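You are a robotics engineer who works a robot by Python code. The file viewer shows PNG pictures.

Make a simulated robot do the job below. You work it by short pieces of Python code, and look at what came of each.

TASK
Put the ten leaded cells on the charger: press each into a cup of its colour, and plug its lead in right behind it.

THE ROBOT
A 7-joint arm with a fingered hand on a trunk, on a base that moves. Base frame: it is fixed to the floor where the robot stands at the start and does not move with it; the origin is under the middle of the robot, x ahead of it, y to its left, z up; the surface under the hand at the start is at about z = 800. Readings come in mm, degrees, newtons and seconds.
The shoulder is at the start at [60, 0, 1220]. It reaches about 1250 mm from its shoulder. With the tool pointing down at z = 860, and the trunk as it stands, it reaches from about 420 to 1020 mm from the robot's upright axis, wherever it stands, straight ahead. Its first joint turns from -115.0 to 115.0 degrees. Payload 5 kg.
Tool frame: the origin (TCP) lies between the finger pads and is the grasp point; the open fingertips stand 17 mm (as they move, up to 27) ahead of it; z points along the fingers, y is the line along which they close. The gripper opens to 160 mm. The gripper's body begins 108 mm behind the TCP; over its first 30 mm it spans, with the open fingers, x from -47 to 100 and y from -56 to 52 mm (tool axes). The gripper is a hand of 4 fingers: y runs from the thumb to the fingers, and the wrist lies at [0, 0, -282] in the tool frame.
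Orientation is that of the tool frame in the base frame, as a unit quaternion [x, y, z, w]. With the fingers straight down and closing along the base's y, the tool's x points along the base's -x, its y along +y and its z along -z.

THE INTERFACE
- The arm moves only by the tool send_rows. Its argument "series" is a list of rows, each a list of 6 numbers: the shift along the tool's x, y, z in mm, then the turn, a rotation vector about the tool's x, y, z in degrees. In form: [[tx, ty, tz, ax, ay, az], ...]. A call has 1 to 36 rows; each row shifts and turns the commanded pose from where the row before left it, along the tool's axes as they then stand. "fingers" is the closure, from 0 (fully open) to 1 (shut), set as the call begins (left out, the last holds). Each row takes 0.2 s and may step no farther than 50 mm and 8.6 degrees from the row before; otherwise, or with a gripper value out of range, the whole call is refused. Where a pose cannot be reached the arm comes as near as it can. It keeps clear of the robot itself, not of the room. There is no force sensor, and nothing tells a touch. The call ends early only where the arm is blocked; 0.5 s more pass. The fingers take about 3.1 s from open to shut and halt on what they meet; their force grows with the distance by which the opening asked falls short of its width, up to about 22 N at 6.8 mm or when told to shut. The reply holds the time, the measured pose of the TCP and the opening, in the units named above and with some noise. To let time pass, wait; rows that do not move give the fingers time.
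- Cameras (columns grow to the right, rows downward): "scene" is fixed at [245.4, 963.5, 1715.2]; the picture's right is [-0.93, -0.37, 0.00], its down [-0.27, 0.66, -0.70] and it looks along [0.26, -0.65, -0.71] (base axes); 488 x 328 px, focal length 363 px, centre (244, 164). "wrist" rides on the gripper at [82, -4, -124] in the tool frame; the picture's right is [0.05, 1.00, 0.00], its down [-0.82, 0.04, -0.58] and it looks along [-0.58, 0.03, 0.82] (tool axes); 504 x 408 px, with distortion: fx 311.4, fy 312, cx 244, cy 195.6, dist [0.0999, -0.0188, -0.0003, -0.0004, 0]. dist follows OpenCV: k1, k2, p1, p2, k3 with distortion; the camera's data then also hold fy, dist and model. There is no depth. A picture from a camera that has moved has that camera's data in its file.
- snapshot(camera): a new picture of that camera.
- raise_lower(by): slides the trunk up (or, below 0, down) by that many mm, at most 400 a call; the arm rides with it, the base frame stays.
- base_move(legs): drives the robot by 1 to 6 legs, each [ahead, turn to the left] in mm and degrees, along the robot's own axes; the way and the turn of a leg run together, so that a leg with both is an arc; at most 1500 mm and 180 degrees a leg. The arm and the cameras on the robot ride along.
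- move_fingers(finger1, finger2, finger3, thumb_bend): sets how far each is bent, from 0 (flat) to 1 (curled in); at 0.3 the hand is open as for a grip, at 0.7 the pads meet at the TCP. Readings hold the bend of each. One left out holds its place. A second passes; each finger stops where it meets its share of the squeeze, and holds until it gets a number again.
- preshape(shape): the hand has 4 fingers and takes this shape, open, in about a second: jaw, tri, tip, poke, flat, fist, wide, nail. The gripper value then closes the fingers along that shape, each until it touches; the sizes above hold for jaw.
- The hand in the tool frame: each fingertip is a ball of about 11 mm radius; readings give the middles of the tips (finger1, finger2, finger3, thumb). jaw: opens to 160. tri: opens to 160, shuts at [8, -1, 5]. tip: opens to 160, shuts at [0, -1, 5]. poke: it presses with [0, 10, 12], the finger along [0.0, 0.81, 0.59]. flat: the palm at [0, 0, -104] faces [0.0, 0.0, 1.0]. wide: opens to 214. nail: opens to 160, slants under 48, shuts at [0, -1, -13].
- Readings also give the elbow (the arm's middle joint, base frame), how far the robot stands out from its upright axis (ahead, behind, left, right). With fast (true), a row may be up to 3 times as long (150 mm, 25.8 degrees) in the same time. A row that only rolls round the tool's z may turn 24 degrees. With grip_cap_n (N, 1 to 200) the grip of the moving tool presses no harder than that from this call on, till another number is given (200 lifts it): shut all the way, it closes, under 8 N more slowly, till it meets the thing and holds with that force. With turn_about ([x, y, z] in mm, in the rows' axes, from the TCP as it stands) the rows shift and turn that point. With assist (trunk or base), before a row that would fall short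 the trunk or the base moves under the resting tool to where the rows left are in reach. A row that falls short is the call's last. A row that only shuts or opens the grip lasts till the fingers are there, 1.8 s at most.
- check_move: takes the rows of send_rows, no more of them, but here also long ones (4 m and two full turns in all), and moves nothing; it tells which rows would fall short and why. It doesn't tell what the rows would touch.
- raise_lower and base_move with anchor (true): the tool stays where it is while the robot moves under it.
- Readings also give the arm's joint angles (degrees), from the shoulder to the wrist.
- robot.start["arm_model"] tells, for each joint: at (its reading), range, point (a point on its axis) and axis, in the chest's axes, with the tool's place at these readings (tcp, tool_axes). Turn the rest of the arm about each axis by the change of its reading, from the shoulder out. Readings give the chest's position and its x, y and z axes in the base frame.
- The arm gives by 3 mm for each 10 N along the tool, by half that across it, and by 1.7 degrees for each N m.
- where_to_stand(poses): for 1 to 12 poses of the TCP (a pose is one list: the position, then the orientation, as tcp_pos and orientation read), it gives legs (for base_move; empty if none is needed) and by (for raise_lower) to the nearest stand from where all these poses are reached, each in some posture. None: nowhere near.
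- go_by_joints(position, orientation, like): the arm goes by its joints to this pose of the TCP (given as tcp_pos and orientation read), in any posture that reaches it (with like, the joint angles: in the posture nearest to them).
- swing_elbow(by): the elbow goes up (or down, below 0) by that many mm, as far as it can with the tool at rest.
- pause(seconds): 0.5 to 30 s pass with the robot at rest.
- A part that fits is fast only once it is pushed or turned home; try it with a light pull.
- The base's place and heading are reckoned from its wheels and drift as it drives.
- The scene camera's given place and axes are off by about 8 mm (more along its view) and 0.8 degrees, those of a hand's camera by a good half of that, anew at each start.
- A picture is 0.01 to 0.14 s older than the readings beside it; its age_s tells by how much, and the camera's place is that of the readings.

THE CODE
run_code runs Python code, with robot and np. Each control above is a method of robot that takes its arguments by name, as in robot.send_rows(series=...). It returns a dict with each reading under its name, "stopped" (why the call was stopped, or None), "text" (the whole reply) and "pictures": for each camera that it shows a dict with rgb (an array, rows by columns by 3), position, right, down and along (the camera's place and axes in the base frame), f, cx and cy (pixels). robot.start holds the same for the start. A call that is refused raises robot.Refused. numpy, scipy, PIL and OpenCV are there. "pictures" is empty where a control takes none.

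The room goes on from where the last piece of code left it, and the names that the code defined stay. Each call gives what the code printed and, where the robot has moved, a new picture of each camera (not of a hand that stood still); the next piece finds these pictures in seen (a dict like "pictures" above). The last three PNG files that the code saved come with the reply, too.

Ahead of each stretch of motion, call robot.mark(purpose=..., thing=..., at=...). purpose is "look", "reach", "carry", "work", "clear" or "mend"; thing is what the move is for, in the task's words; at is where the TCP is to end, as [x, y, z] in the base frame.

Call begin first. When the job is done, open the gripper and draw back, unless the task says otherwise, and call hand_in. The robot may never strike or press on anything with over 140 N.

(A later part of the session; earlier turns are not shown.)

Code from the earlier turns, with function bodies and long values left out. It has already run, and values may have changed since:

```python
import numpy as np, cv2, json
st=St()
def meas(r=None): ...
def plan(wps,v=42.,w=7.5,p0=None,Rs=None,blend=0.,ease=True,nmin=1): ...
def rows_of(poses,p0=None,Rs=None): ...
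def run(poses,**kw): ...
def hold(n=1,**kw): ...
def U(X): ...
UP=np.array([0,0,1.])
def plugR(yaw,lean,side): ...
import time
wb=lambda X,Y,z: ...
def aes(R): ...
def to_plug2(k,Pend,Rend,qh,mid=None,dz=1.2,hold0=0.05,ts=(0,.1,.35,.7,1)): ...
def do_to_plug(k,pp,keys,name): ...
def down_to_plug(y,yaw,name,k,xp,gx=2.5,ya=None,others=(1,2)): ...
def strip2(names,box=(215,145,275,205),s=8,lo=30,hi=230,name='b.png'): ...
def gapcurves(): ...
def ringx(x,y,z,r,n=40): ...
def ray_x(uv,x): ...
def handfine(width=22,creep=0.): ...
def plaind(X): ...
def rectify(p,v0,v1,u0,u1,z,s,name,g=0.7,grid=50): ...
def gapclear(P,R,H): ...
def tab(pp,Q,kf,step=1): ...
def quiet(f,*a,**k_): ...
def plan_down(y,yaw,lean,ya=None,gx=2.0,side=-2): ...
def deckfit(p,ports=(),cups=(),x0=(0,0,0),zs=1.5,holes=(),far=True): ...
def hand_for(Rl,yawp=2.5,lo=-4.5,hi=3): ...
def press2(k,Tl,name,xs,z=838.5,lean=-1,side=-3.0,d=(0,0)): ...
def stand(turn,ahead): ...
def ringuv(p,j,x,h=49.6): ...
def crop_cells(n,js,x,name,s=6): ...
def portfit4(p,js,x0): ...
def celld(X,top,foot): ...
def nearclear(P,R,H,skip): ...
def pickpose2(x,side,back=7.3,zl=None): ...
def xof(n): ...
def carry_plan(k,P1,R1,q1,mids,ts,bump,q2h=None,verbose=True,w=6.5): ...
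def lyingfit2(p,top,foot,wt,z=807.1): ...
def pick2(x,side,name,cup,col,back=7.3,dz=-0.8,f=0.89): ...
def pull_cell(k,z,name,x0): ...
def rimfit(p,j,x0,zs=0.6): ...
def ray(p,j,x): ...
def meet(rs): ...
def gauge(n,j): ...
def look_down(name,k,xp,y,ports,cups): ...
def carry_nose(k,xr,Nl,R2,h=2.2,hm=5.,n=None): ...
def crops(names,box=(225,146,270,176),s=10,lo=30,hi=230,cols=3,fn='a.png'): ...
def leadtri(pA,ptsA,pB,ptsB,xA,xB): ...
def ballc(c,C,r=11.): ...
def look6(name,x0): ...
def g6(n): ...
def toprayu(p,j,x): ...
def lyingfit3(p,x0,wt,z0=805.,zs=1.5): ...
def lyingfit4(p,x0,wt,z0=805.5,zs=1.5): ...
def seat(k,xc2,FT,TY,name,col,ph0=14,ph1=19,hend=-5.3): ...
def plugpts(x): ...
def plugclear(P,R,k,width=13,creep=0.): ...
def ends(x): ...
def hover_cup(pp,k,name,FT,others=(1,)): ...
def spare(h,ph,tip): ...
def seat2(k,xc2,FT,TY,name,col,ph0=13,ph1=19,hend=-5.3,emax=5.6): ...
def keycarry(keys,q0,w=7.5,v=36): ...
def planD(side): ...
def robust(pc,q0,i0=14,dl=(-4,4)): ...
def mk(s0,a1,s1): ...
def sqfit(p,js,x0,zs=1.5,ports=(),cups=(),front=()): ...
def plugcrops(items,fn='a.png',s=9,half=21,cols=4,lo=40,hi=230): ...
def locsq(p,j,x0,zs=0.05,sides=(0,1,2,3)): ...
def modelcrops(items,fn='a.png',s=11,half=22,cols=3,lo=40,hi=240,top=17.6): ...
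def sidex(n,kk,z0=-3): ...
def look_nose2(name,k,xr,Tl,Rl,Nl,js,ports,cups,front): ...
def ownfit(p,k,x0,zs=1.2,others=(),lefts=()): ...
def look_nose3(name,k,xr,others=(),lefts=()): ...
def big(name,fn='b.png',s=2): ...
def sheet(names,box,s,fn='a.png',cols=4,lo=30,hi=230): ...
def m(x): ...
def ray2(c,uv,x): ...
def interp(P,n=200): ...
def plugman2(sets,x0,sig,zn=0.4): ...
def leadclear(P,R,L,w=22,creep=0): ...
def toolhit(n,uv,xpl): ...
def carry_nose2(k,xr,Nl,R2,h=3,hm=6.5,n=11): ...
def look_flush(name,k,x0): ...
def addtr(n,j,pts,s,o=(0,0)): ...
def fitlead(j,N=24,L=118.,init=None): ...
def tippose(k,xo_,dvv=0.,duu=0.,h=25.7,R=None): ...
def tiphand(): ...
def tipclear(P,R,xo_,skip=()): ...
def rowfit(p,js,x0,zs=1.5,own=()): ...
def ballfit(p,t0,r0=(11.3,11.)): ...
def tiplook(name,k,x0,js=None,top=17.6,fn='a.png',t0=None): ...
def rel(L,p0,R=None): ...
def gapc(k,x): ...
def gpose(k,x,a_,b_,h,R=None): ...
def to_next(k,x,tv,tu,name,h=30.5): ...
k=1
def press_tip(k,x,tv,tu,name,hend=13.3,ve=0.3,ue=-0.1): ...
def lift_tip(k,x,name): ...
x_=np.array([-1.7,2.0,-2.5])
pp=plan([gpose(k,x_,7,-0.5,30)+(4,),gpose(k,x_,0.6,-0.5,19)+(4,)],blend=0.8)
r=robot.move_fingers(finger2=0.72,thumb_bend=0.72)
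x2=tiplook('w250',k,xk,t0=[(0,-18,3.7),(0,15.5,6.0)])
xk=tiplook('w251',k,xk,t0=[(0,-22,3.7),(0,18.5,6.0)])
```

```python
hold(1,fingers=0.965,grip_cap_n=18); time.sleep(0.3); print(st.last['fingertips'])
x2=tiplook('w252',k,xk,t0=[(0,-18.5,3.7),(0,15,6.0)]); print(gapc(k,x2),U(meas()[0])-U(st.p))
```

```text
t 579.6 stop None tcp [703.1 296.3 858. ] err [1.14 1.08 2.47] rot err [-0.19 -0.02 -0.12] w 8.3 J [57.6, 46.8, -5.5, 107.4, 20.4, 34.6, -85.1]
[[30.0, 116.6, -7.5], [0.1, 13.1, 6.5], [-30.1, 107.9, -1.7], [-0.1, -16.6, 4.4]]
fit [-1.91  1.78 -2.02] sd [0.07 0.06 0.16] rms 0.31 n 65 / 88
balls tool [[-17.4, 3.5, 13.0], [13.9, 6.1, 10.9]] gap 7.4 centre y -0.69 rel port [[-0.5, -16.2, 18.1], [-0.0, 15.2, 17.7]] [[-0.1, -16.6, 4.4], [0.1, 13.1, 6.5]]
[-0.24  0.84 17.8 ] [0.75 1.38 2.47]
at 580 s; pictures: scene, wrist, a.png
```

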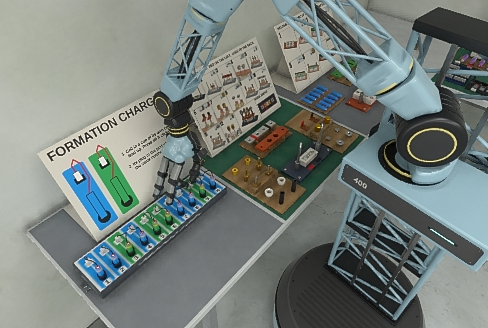

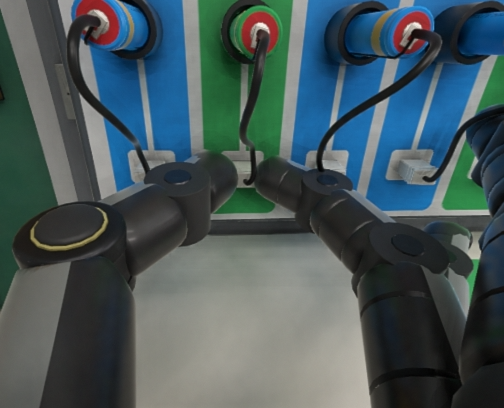

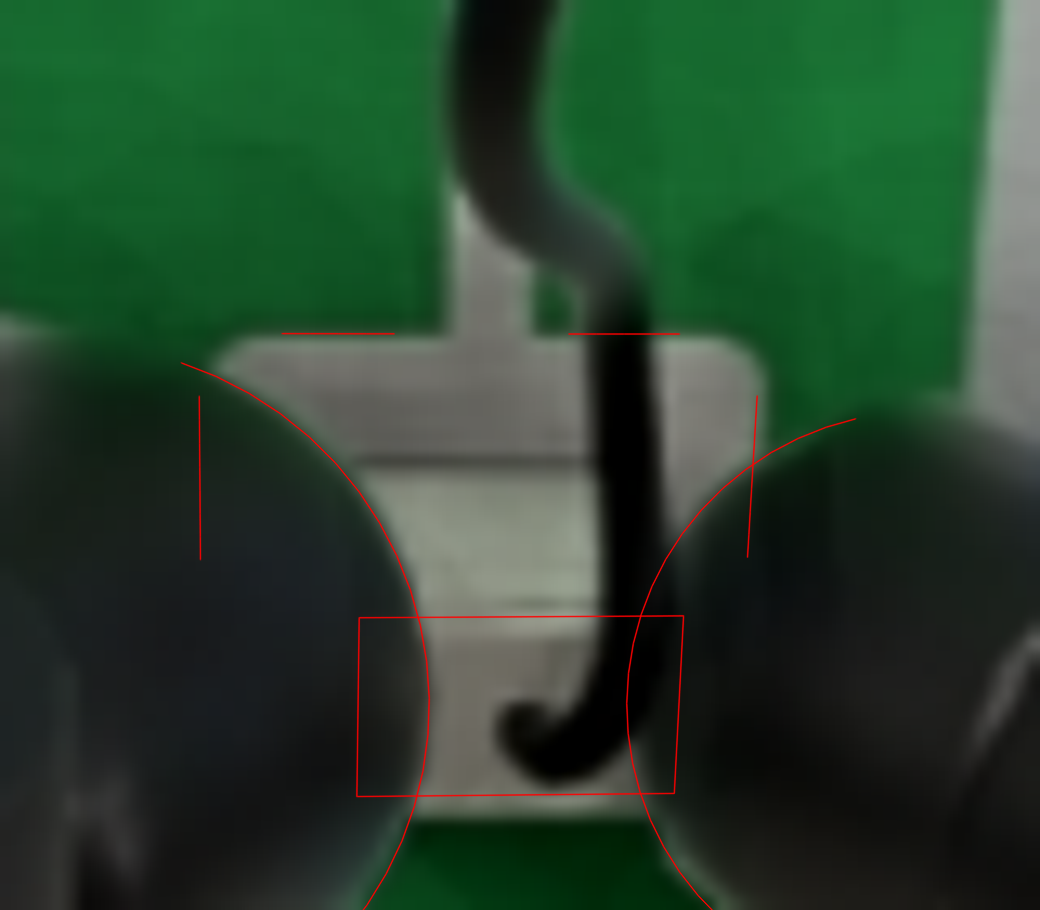

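```python
xk=x2; p0=st.p.copy()
robot.mark(purpose='work',thing='press the plug in port 9 home',at=[float(v) for v in p0-UP*8])
run(rel([(0,-0.2,-2.7),(0,-0.3,-5.4),(0,-0.3,-8)],p0)); time.sleep(0.3); print(st.last['fingertips'])
x2=tiplook('w253',k,xk+[0,0,-5],t0=[(0,-17.5,3.5),(0,14,6.0)]); print(gapc(k,x2),U(meas()[0])-U(st.p),'force %.0f'%((xk[2]-x2[2])/.3))
```

```text
t 581.3 stop None tcp [703.3 295.7 854.5] err [1.43 0.76 6.97] rot err [-0.19 -0.02 -0.12] w 8.0 J [57.8, 47.1, -5.4, 107.3, 20.4, 34.3, -85.1]
[[30.9, 94.6, 4.3], [0.0, 14.3, 5.2], [-29.6, 104.1, 1.0], [0.3, -16.9, 3.7]]
fit [-1.83  2.58 -7.49] sd [0.07 0.06 0.15] rms 0.45 n 67 / 88
balls tool [[-16.9, 3.2, 12.9], [11.2, 6.6, 9.0]] gap 6.2 centre y -0.88 rel port [[-0.5, -16.8, 15.9], [-0.2, 11.4, 14.5]] [[0.3, -16.9, 3.7], [0.0, 14.3, 5.2]]
[-0.32 -0.26 15.27] [1.13 1.17 6.97] force 18
at 581 s; pictures: scene, wrist, a.png
```

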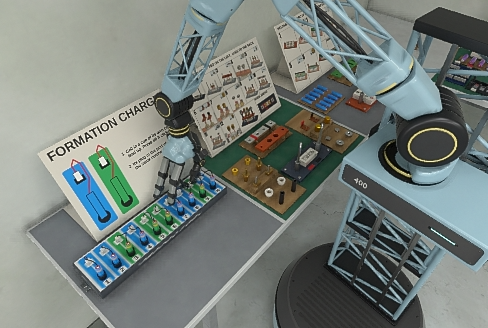

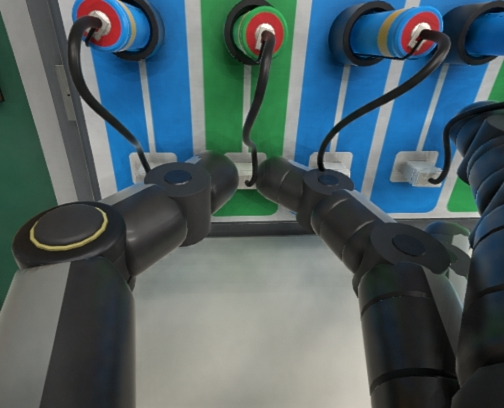

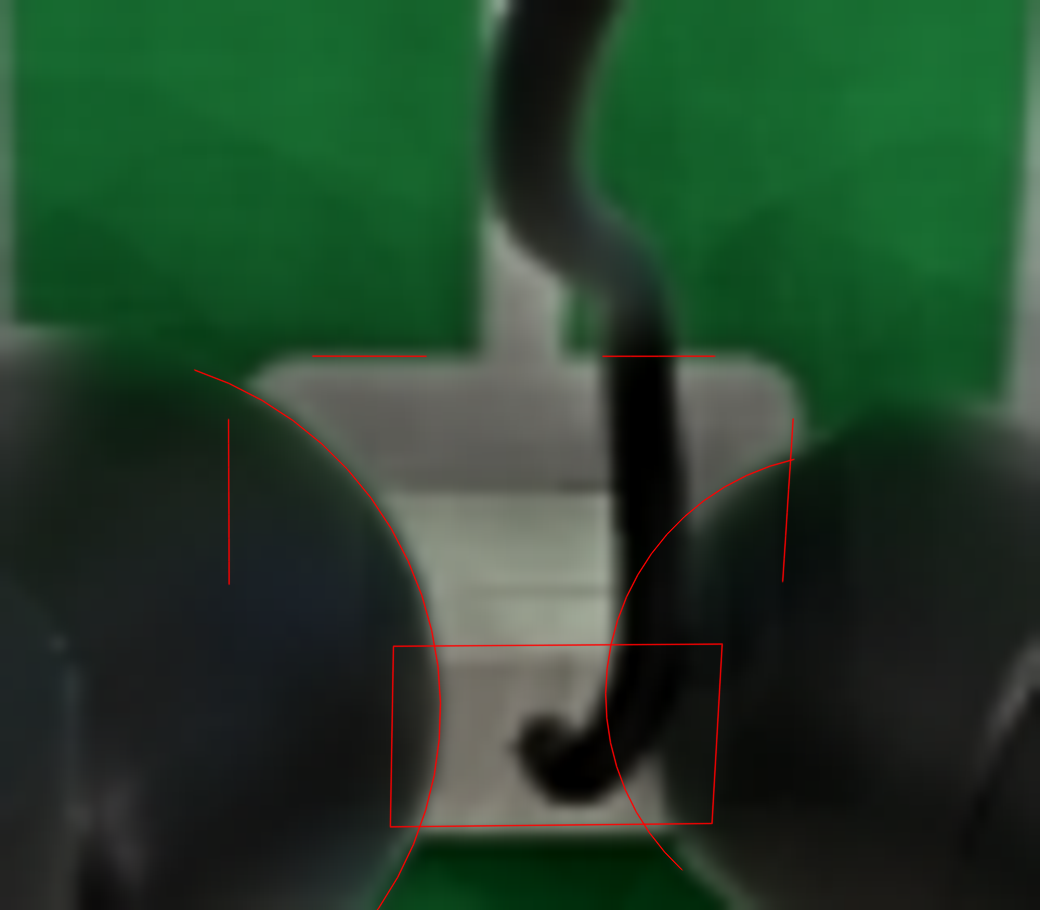

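```python
robot.mark(purpose='work',thing='light pull on the plug in port 9',at=[float(v) for v in p0])
run(rel([(0,-0.3,-4.5),(0,-0.3,-1.8),(0,-0.3,0)],p0)); time.sleep(0.3); print(st.last['fingertips'])
x3=tiplook('w254',k,xk+[0,0,1],t0=[(0,-17.5,3.5),(0,14,6.0)]); print(gapc(k,x3),U(meas()[0])-U(st.p),'force %.0f'%((xk[2]-x3[2])/.3))
sheet(['w252','w253','w254'],(222,145,272,195),9,fn='b.png',cols=3,lo=20,hi=200)
```

```text
t 583.1 stop None tcp [702.  295.8 857.3] err [0.13 0.86 1.77] rot err [-0.06  0.07 -0.1 ] w 5.3 J [57.7, 46.8, -5.4, 107.5, 20.2, 34.4, -85.0]
[[29.7, 113.3, -4.8], [0.8, 14.6, 6.6], [-30.1, 115.4, -6.8], [-0.4, -17.2, 4.6]]
fit [-1.58  2.15 -1.89] sd [0.07 0.06 0.15] rms 0.34 n 67 / 88
balls tool [[-18.1, 4.1, 12.9], [14.7, 7.0, 10.6]] gap 9.2 centre y -0.54 rel port [[-0.9, -17.5, 17.3], [-0.5, 15.4, 16.7]] [[-0.4, -17.2, 4.6], [0.8, 14.6, 6.6]]
[-0.58  0.16 17.66] [-0.14  0.86  1.77] force -0
at 583 s; pictures: scene, wrist, a.png, b.png
```

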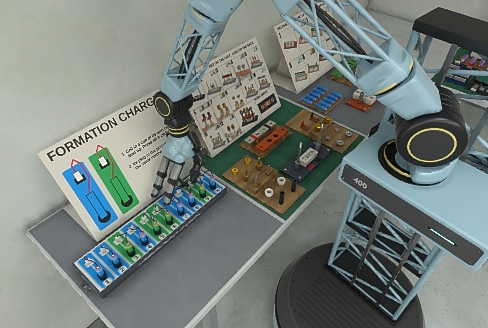

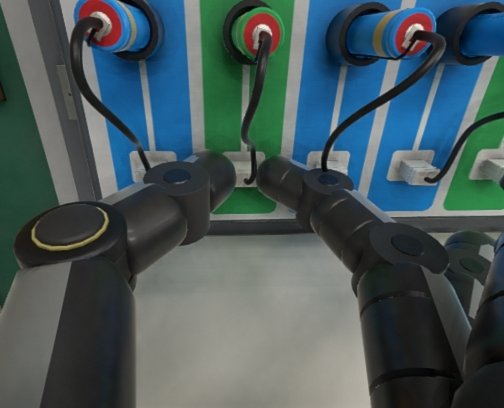

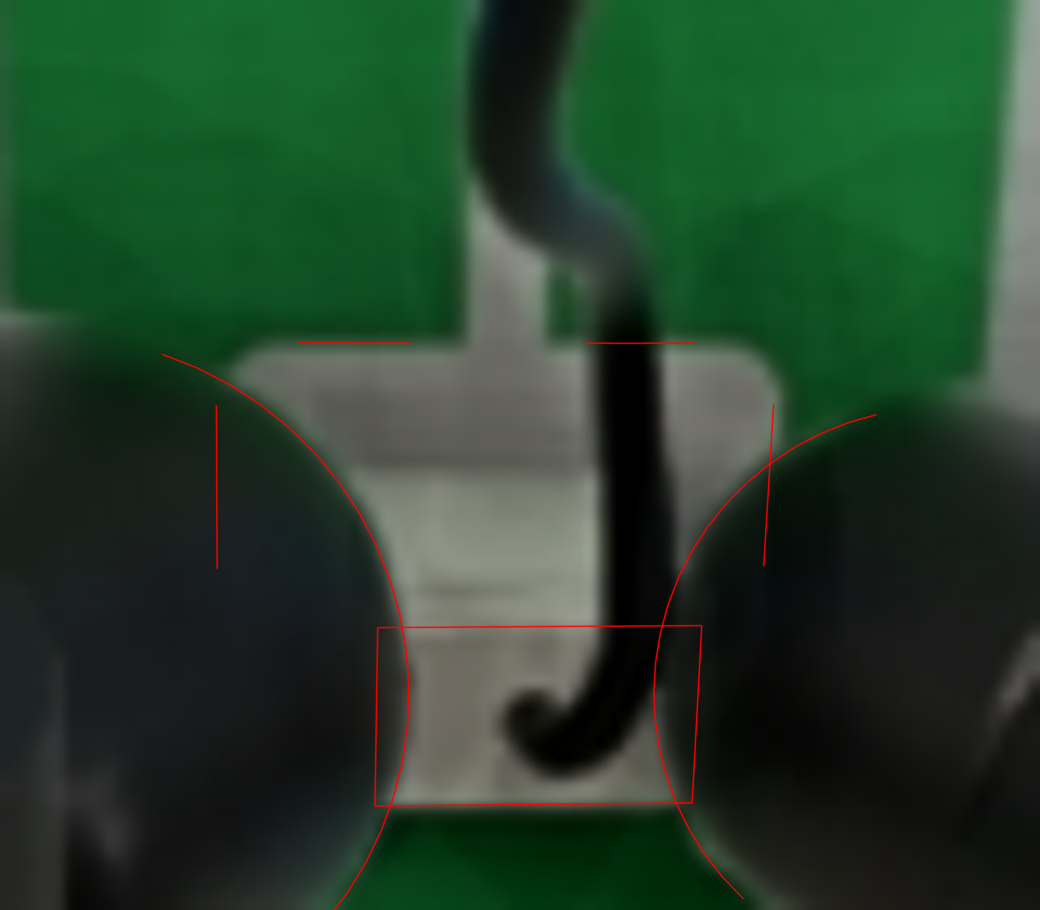

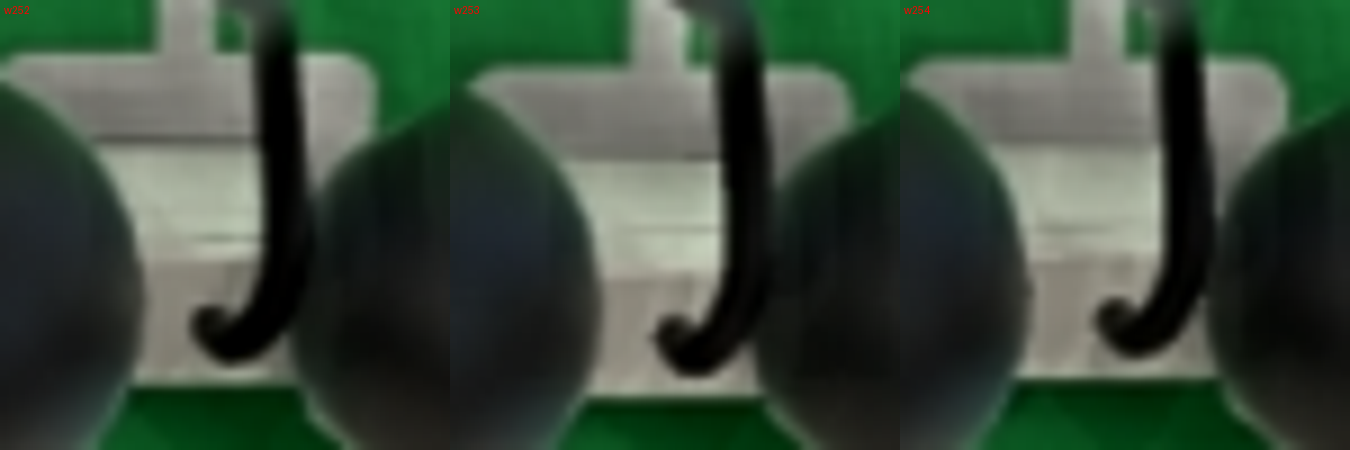

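```python
run(rel([(0.2,-0.2,1.5)],p0)); time.sleep(0.3); print(st.last['fingertips'])
x3=tiplook('w255',k,xk+[0,0,1],t0=[(0,-17.5,3.8),(0,14.5,6.5)]); print(gapc(k,x3),U(meas()[0])-U(st.p),'force %.0f'%((xk[2]-x3[2])/.3))
sheet(['w252','w254','w255'],(222,145,272,195),9,fn='b.png',cols=3,lo=20,hi=200)
```

```text
t 583.8 stop None tcp [703.1 296.4 859.2] err [1.01 1.43 2.17] rot err [-0.06  0.07 -0.1 ] w 5.6 J [57.7, 46.6, -5.5, 107.4, 20.2, 34.7, -84.9]
[[30.1, 119.2, -9.1], [0.3, 14.2, 6.5], [-30.5, 118.7, -10.1], [0.0, -18.1, 4.8]]
fit [-1.52  2.09 -2.3 ] sd [0.07 0.06 0.16] rms 0.32 n 70 / 88
balls tool [[-18.1, 4.0, 12.9], [14.1, 7.1, 10.3]] gap 9.1 centre y -0.72 rel port [[-0.8, -17.4, 19.3], [-0.3, 15.0, 18.5]] [[0.0, -18.1, 4.8], [0.3, 14.2, 6.5]]
[-0.43  0.33 19.57] [0.52 1.67 2.17] force 1
at 584 s; pictures: scene, wrist, a.png, b.png
```

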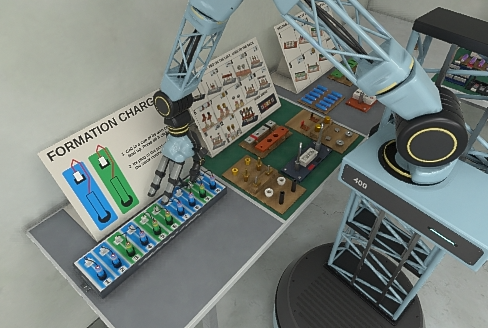

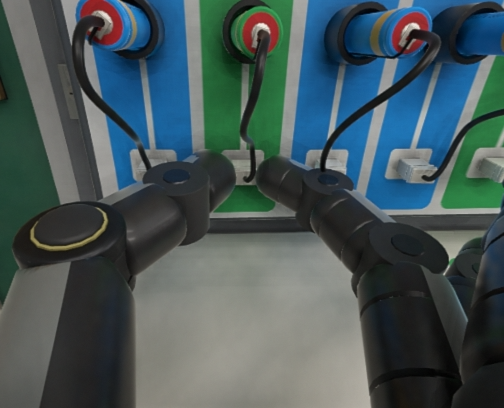

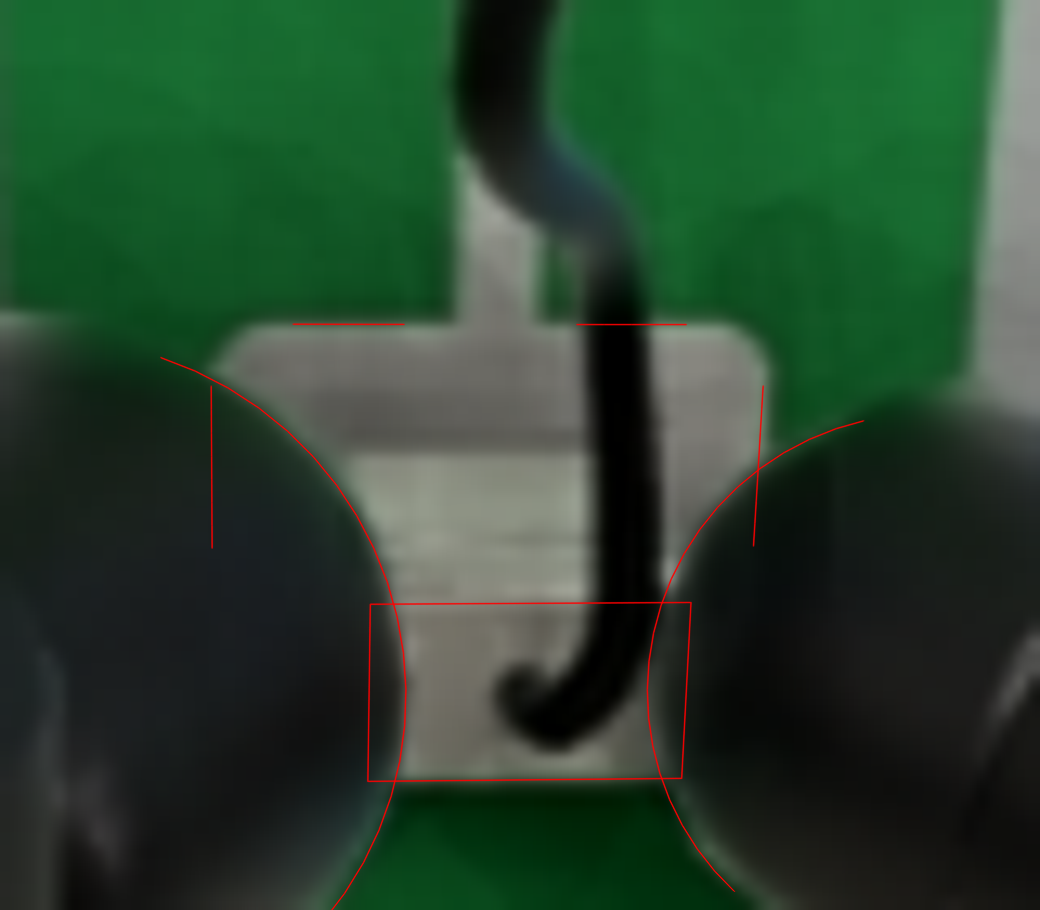

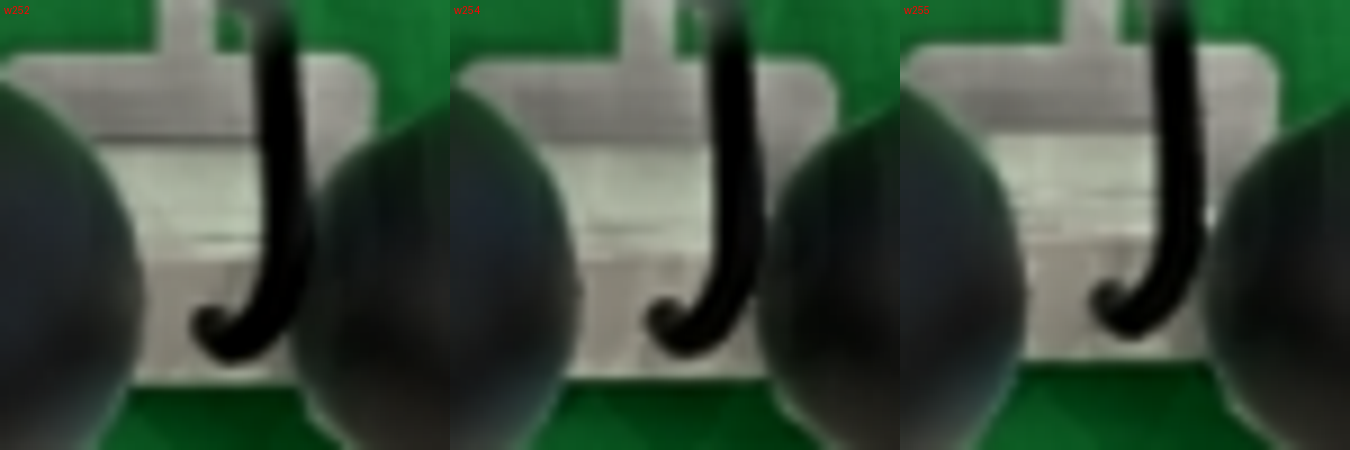

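```python
def next_plug(k,x,name,tu=-1.0,tv=0.5):
    """let go of plug k-1 and flank plug k"""
    a0=gapc(k-1,x)
    robot.mark(purpose='clear',thing='plug in port %d'%(11-k),at=[float(v) for v in gpose(k-1,x,17,8,34)[0]])
    run([(st.p.copy(),st.R)]*3,fingers=0.895); assert st.last['width']>14,st.last['width']
    wp=[gpose(k-1,x,8,a0[1],27.5)+(7,),gpose(k-1,x,18,7,35)+(11,),gpose(k,x,18,tu-6,33)+(13,),gpose(k,x,9,tu,23.5)+(8,),gpose(k,x,tv,tu,18.6)+(5,)]
    pp=plan(wp,blend=0.7)
    assert 'every row is in reach' in robot.check_move(series=rows_of(pp))['text']
    robot.mark(purpose='mend',thing='plug in port %d, to press it home again'%(10-k),at=[float(v) for v in pp[-1][0]])
    run(pp); time.sleep(0.5)
    x2=tiplook(name,k,x,t0=[(0,-23,3.7),(0,18,6.0)]); print('gap centre rel port',gapc(k,x2),st.last['fingertips']); return x2
k=2
xk=next_plug(k,np.array([-1.7,2.0,-2.1]),'w256',tu=-1.2)
modelcrops([('w256',j,xk,0) for j in (0,1,3,4)],'b.png',cols=4,s=7,half=26,lo=20,hi=230)
```

```text
t 585.2 stop None tcp [703.  296.4 859.5] err [0.91 1.43 2.47] rot err [-0.06  0.07 -0.1 ] w 18.6 J [57.7, 46.6, -5.5, 107.4, 20.2, 34.7, -84.9]
t 588.0 stop None tcp [716.9 339.2 859.3] err [0.32 2.28 3.05] rot err [-0.06  0.07 -0.1 ] w 18.7 J [54.3, 47.6, -5.2, 104.8, 20.1, 35.8, -80.9]
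fit [-0.45  2.07 -2.83] sd [0.07 0.06 0.16] rms 0.3 n 79 / 88
balls tool [[-22.6, 4.3, 13.6], [15.0, 7.1, 8.1]] gap 16.0 centre y -1.06 rel port [[-1.3, -23.5, 18.5], [-0.6, 14.3, 18.3]] [[0.0, -22.3, 4.0], [1.0, 18.6, 6.5]]
gap centre rel port [-0.75 -1.27 19.33] [[30.3, 123.7, -14.8], [1.0, 18.6, 6.5], [-29.7, 124.8, -14.1], [0.0, -22.3, 4.0]]
at 588 s; pictures: scene, wrist, a.png, b.png
```

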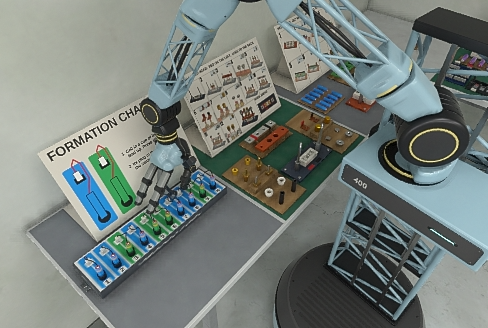

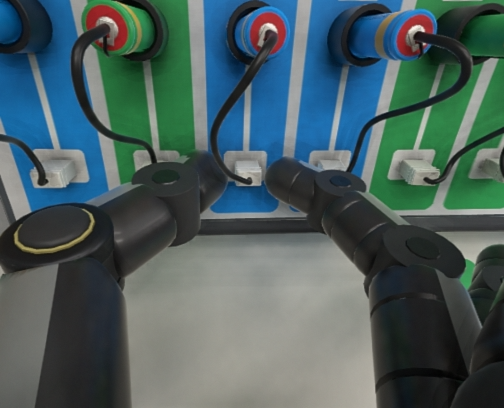

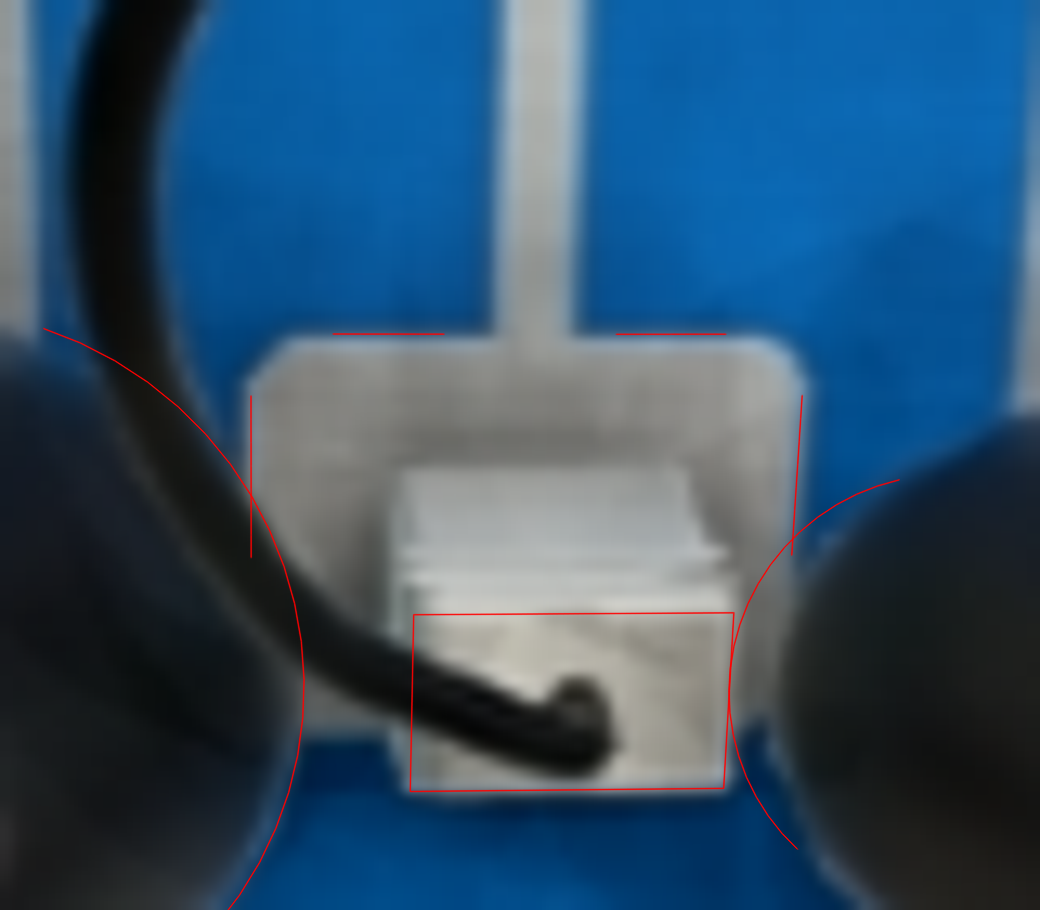

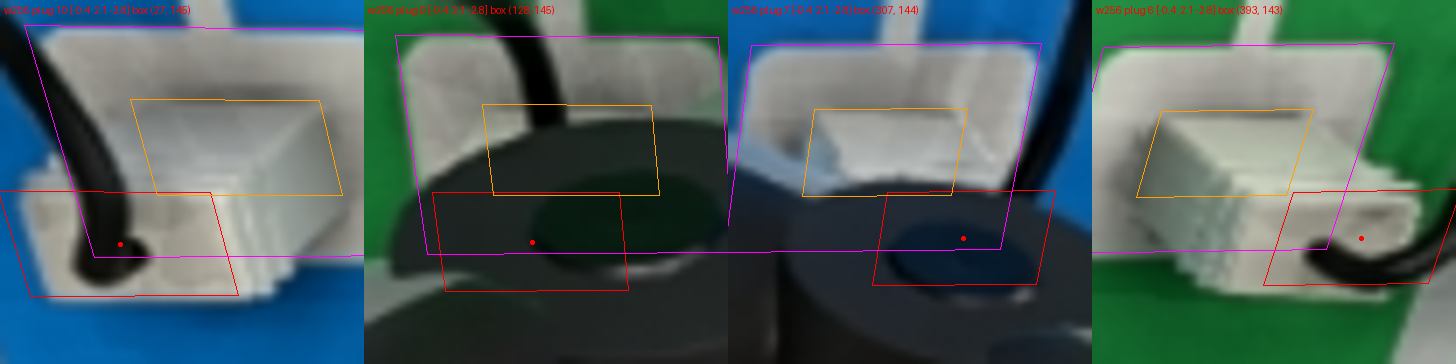

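```python
def pinch_press(k,x,name,h0=18.0,depth=8.5,cap=18):
    P0,R0=gpose(k,x,0.1,0.4,h0)
    run([(P0,R0)]*4,fingers=1.0,grip_cap_n=cap); w0=st.last['width']
    xa=tiplook(name+'a',k,x,t0=[(0,-17.5,3.6),(0,14,6.1)]); g=gapc(k,xa); print('pinched',g,w0)
    assert 3<w0<11.5 and abs(g[0])<2 and abs(g[1]-0.3)<2
    dv_,du_=np.clip(0-g[0],-1,1)*.6,np.clip(0.3-g[1],-1,1)*.6
    robot.mark(purpose='work',thing='press the plug in port %d home'%(10-k),at=[float(v) for v in P0-UP*depth])
    run(rel([(dv_*.6,du_*.6,-depth/3),(dv_,du_,-depth*2/3),(dv_,du_,-depth)],P0)); time.sleep(0.2)
    xb=tiplook(name+'b',k,xa+[0,0,-5],t0=[(0,-17.3,3.3),(0,14,6.0)]); print('pressed',gapc(k,xb),U(meas()[0])-U(st.p),'force %.0f'%((xa[2]-xb[2])/.3))
    sheet([name+'a',name+'b'],(217,145,277,200),9,fn='b.png',cols=2,lo=20,hi=200)
    return xa,xb
xa,xb=pinch_press(k,xk,'w257')
```

```text
t 589.3 stop None tcp [717.5 339.6 857.1] err [-0.41  1.35  2.18] rot err [-0.06  0.07 -0.1 ] w 9.8 J [54.3, 47.9, -5.2, 104.4, 20.0, 35.9, -80.8]
fit [-0.97  2.45 -2.55] sd [0.07 0.06 0.16] rms 0.28 n 78 / 88
balls tool [[-16.4, 2.8, 12.8], [13.5, 5.0, 10.8]] gap 6.3 centre y -0.44 rel port [[0.5, -16.1, 18.8], [1.0, 13.8, 18.7]] [[0.5, -16.5, 3.0], [0.3, 14.0, 4.6]]
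pinched [ 0.62  0.02 17.72] 9.8
t 590.3 stop None tcp [716.7 340.7 854. ] err [-0.91  2.17  7.58] rot err [-0.19 -0.02 -0.12] w 11.0 J [54.4, 48.3, -5.0, 104.3, 20.1, 35.5, -81.0]
fit [-1.61  2.3  -7.74] sd [0.07 0.06 0.15] rms 0.28 n 74 / 88
balls tool [[-16.1, 2.0, 13.0], [14.2, 5.0, 11.0]] gap 6.2 centre y 0.05 rel port [[0.9, -15.5, 16.3], [1.3, 14.9, 15.4]] [[0.8, -15.3, 1.4], [0.3, 14.0, 4.6]]
pressed [ 0.89  0.34 14.41] [-1.54  1.78  7.58] force 17
at 590 s; pictures: scene, wrist, a.png, b.png
```

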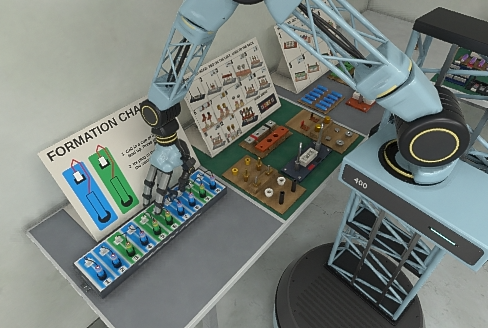

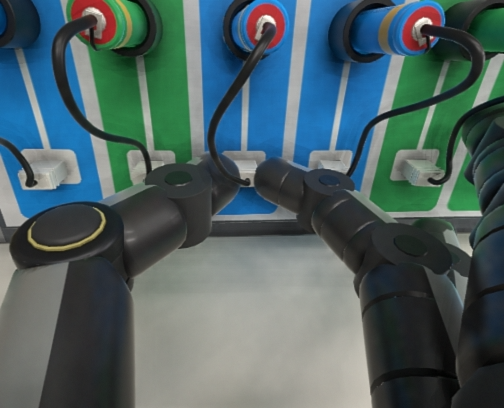

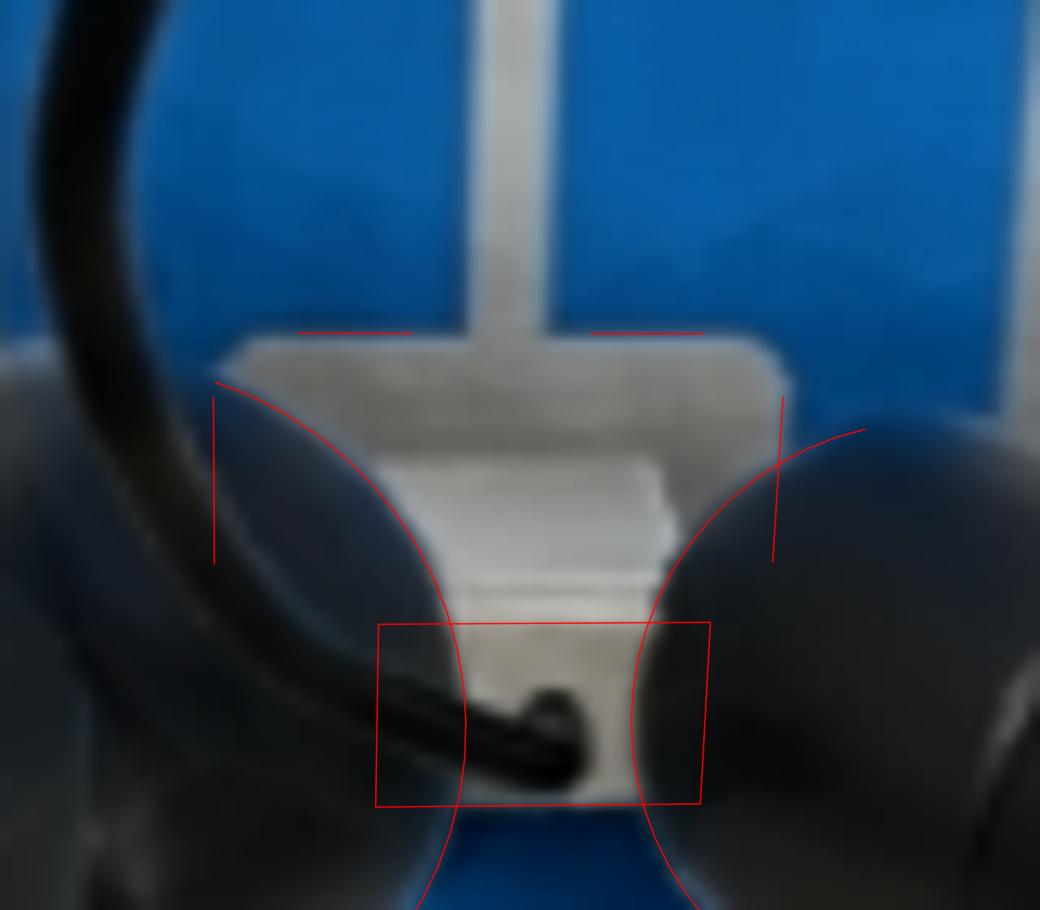

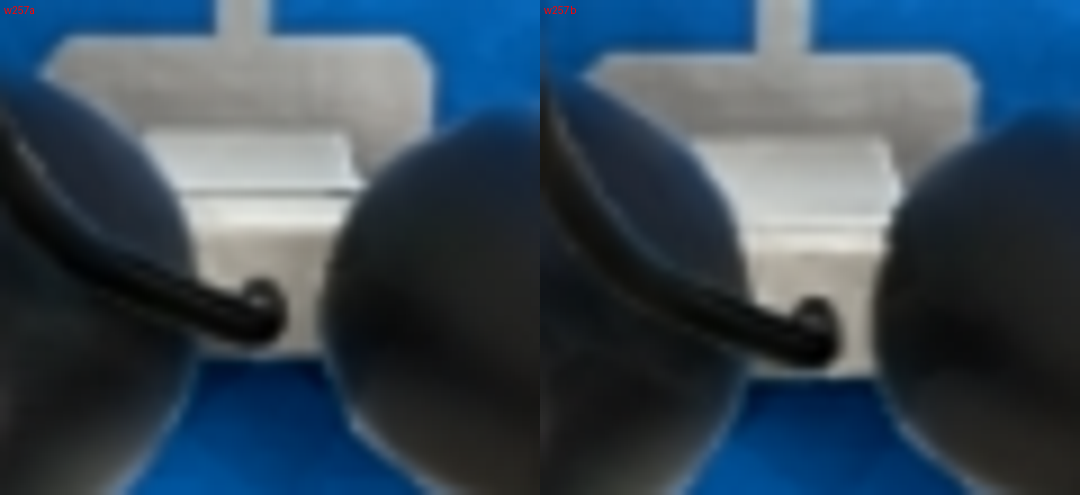

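```python
def pull_tip(k,xa,name,ref,up=8.5):
    p1=st.p.copy(); robot.mark(purpose='work',thing='light pull on the plug in port %d'%(10-k),at=[float(v) for v in p1+UP*up])
    run(rel([(0,0,up*.45),(0,0,up*.8),(0,0,up)],p1)); time.sleep(0.3)
    x3=tiplook(name,k,xa+[0,0,1],t0=[(0,-17.3,3.6),(0,14,6.2)]); print('pulled',gapc(k,x3),U(meas()[0])-U(st.p),'force %.1f'%((xa[2]-x3[2])/.3),st.last['width'])
    sheet([ref+'a',ref+'b',name],(217,145,277,200),8,fn='b.png',cols=3,lo=20,hi=200); return x3
x3=pull_tip(k,xa,'w258','w257')
```

```text
t 591.1 stop None tcp [717.9 340.2 856. ] err [0.29 1.67 1.08] rot err [-0.04  0.18 -0.1 ] w 11.4 J [54.3, 48.0, -5.0, 104.3, 19.9, 35.8, -80.7]
fit [-1.75  2.02 -1.24] sd [0.07 0.05 0.15] rms 0.26 n 79 / 88
balls tool [[-16.4, 2.4, 12.9], [13.6, 5.1, 10.8]] gap 6.3 centre y -0.35 rel port [[1.0, -15.5, 17.9], [1.4, 14.6, 17.3]] [[-1.0, -16.2, 2.5], [0.3, 14.0, 4.6]]
pulled [ 1.03  0.62 16.41] [-0.24  1.68  1.08] force -4.4 11.4
at 591 s; pictures: scene, wrist, a.png, b.png
```

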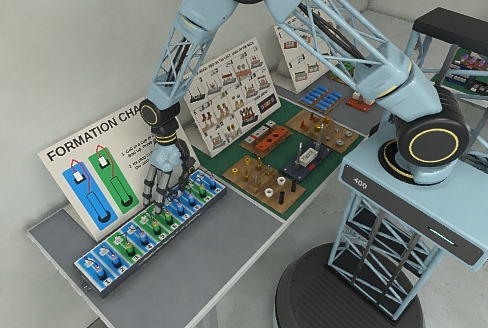

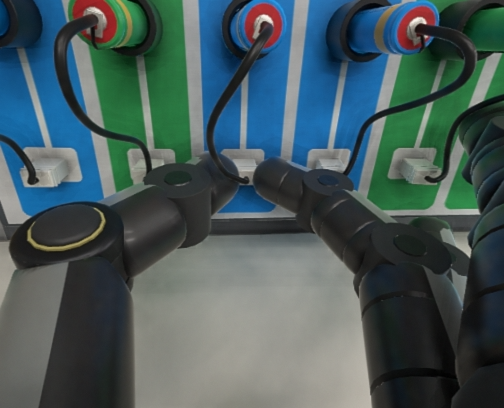

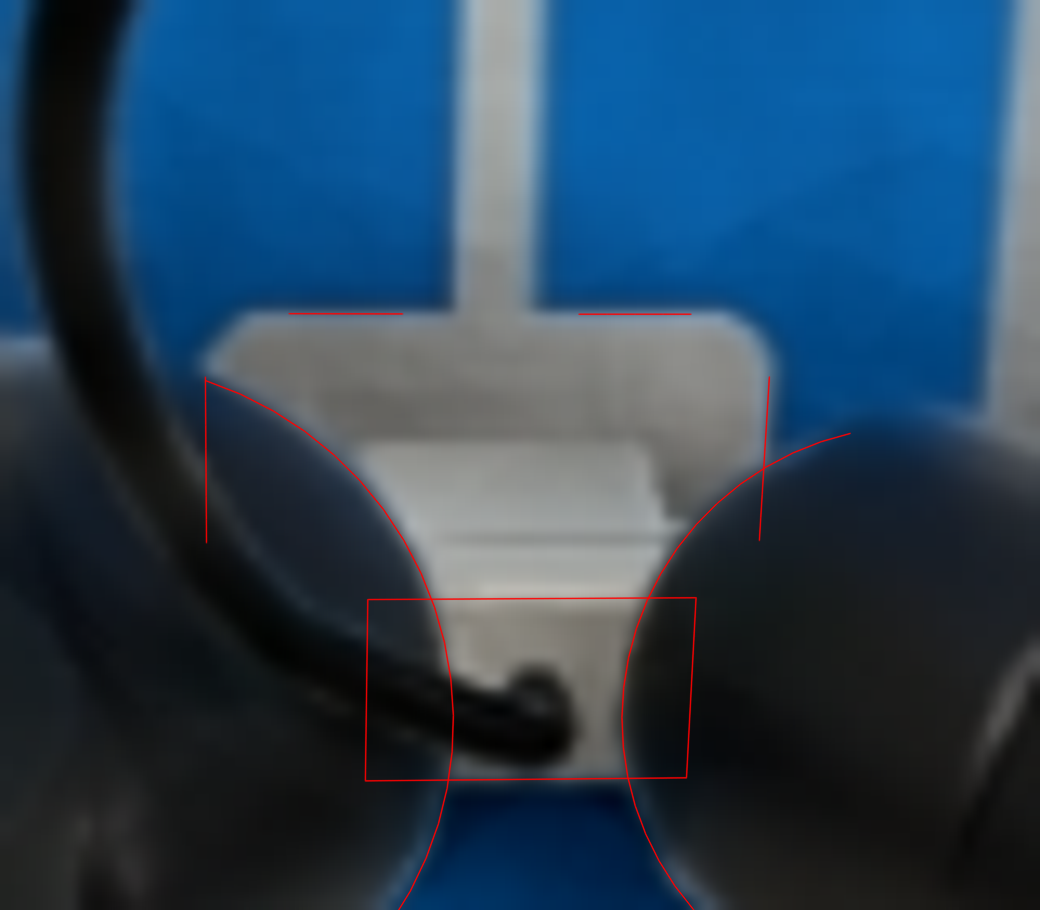

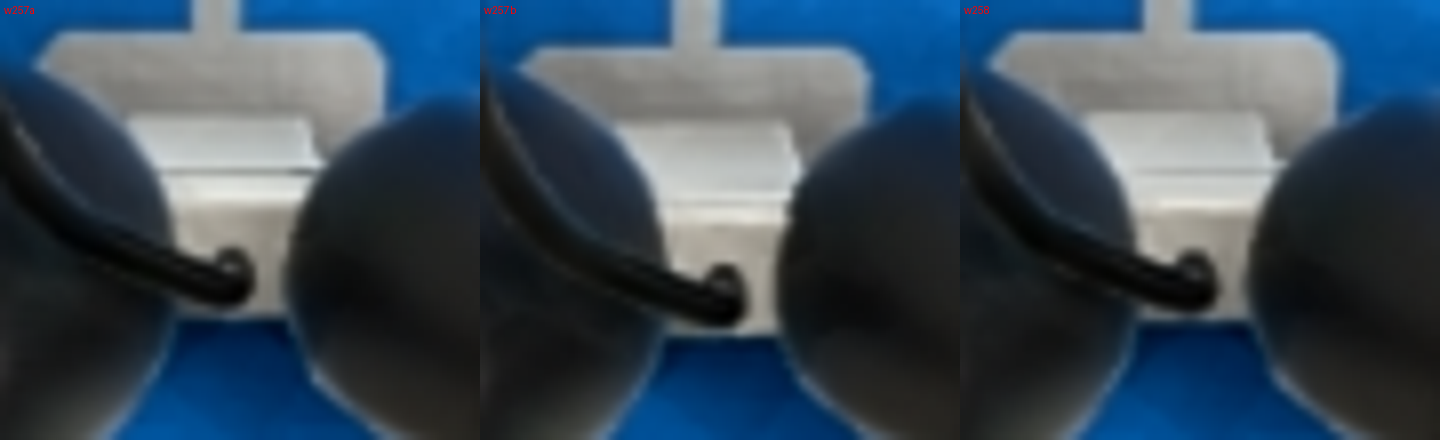

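```python
def next_plug(k,x,name,tu=-1.0,tv=0.3):
    """let go of plug k-1 and flank plug k"""
    a0=gapc(k-1,x)
    robot.mark(purpose='clear',thing='plug in port %d'%(11-k),at=[float(v) for v in gpose(k-1,x,17,8,34)[0]])
    run([(st.p-UP*0.6,st.R)]*4,fingers=0.895); assert st.last['width']>14,st.last['width']
    wp=[gpose(k-1,x,8,a0[1],27.5)+(7,),gpose(k-1,x,18,7,35)+(11,),gpose(k,x,18,tu-6,33)+(13,),gpose(k,x,9,tu,23.5)+(8,),gpose(k,x,tv,tu,18.6)+(5,)]
    pp=plan(wp,blend=0.7)
    assert 'every row is in reach' in robot.check_move(series=rows_of(pp))['text']
    robot.mark(purpose='mend',thing='plug in port %d, to press it home again'%(10-k),at=[float(v) for v in pp[-1][0]])
    run(pp); time.sleep(0.5)
    x2=tiplook(name,k,x,t0=[(0,-23,3.7),(0,19,6.0)]); print('gap centre rel port',gapc(k,x2),st.last['fingertips']); return x2
k=3
xk=next_plug(k,np.array([-1.2,2.2,-2.6]),'w259',tu=-0.6)
modelcrops([('w259',j,xk,0) for j in (k-2,k-1,k+1,k+2)],'b.png',cols=4,s=7,half=26,lo=20,hi=230)
```

```text
t 592.7 stop None tcp [718.5 340.4 857.4] err [0.89 1.87 3.08] rot err [-0.06  0.07 -0.1 ] w 16.4 J [54.3, 48.0, -5.1, 104.3, 19.9, 35.9, -80.7]
t 595.2 stop None tcp [732.5 381.4 858.6] err [1.1  0.08 2.85] rot err [-0.06  0.07 -0.1 ] w 15.9 J [51.1, 49.1, -4.9, 101.1, 19.7, 37.4, -76.7]
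fit [-2.51  2.37 -2.74] sd [0.08 0.06 0.18] rms 0.3 n 82 / 88
balls tool [[-21.5, 3.1, 12.9], [19.2, 6.0, 10.8]] gap 17.0 centre y -0.07 rel port [[1.3, -21.9, 19.2], [2.0, 18.8, 19.1]] [[0.4, -21.0, 3.8], [-0.2, 19.1, 6.8]]
gap centre rel port [ 1.61 -0.77 18.74] [[30.1, 124.9, -14.8], [-0.2, 19.1, 6.8], [-30.1, 124.5, -15.0], [0.4, -21.0, 3.8]]
at 595 s; pictures: scene, wrist, a.png, b.png
```

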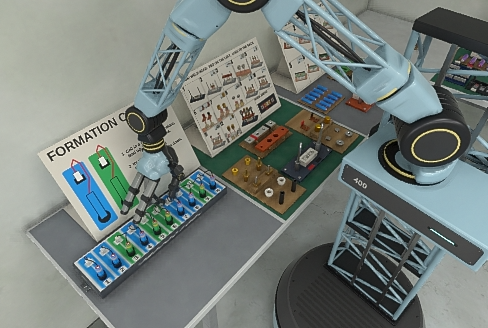

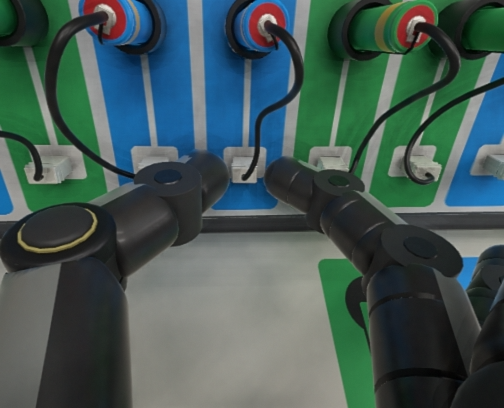

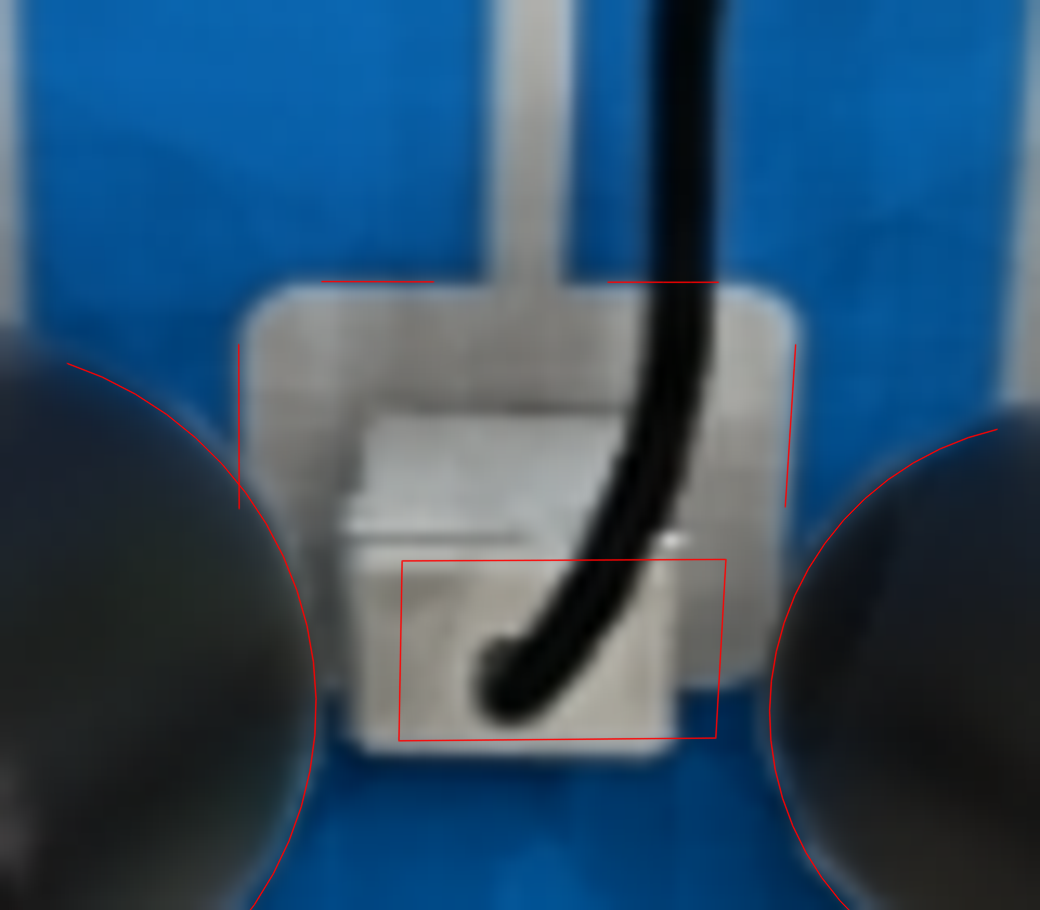

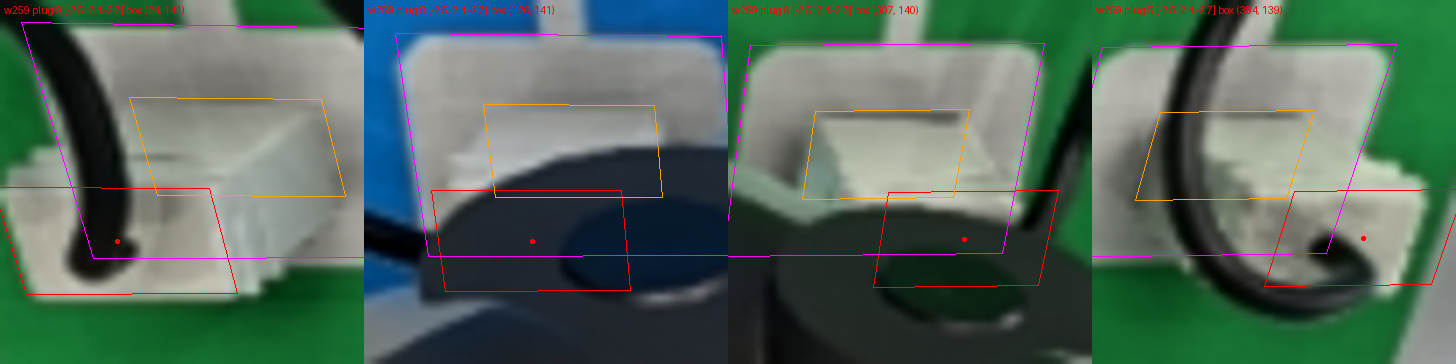

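```python
xa,xb=pinch_press(k,xk,'w260')
f_=(xa[2]-xb[2])/.3; assert 13<f_<26
x3=pull_tip(k,xa,'w261','w260')
```

```text
t 596.5 stop None tcp [730.5 384.8 857. ] err [0.17 1.9  1.99] rot err [-0.06  0.07 -0.1 ] w 7.5 J [50.9, 49.2, -4.8, 101.2, 19.7, 37.3, -76.6]
fit [-1.9   1.66 -1.92] sd [0.07 0.07 0.16] rms 0.32 n 67 / 88
balls tool [[-17.0, 3.2, 13.0], [11.9, 6.2, 10.1]] gap 5.8 centre y -1.12 rel port [[-0.7, -15.5, 17.9], [-0.3, 13.5, 16.9]] [[-0.4, -15.7, 4.1], [0.7, 13.1, 6.3]]
pinched [-0.51  1.11 17.18] 7.5
t 597.6 stop None tcp [731.2 383.3 854.7] err [0.73 0.96 8.19] rot err [-0.19 -0.02 -0.12] w 7.6 J [50.4, 49.6, -5.6, 101.1, 21.0, 37.1, -77.7]
fit [-1.68  1.55 -8.15] sd [0.08 0.07 0.16] rms 0.46 n 70 / 88
balls tool [[-16.4, 3.0, 12.9], [13.3, 6.1, 10.8]] gap 5.9 centre y -0.52 rel port [[-0.6, -15.3, 15.8], [-0.2, 14.4, 14.8]] [[-0.4, -16.1, 2.5], [0.7, 13.1, 6.3]]
pressed [-0.42  0.73 14.91] [0.4  1.14 8.19] force 21
t 598.4 stop None tcp [731.2 384.  855. ] err [ 0.73  1.66 -0.01] rot err [-0.06  0.07 -0.1 ] w 7.0 J [50.4, 49.3, -5.6, 101.2, 20.8, 37.3, -77.6]
fit [-1.74  1.9  -1.49] sd [0.07 0.07 0.17] rms 0.3 n 68 / 88
balls tool [[-16.8, 3.3, 13.0], [12.1, 6.3, 10.2]] gap 5.7 centre y -0.96 rel port [[-0.6, -16.1, 17.3], [-0.2, 12.9, 16.3]] [[0.6, -16.9, 4.5], [0.7, 13.1, 6.3]]
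pulled [-0.36  0.38 16.75] [ 0.18  1.81 -0.01] force -1.4 7.0
at 598 s; pictures: scene, wrist, a.png, b.png
```

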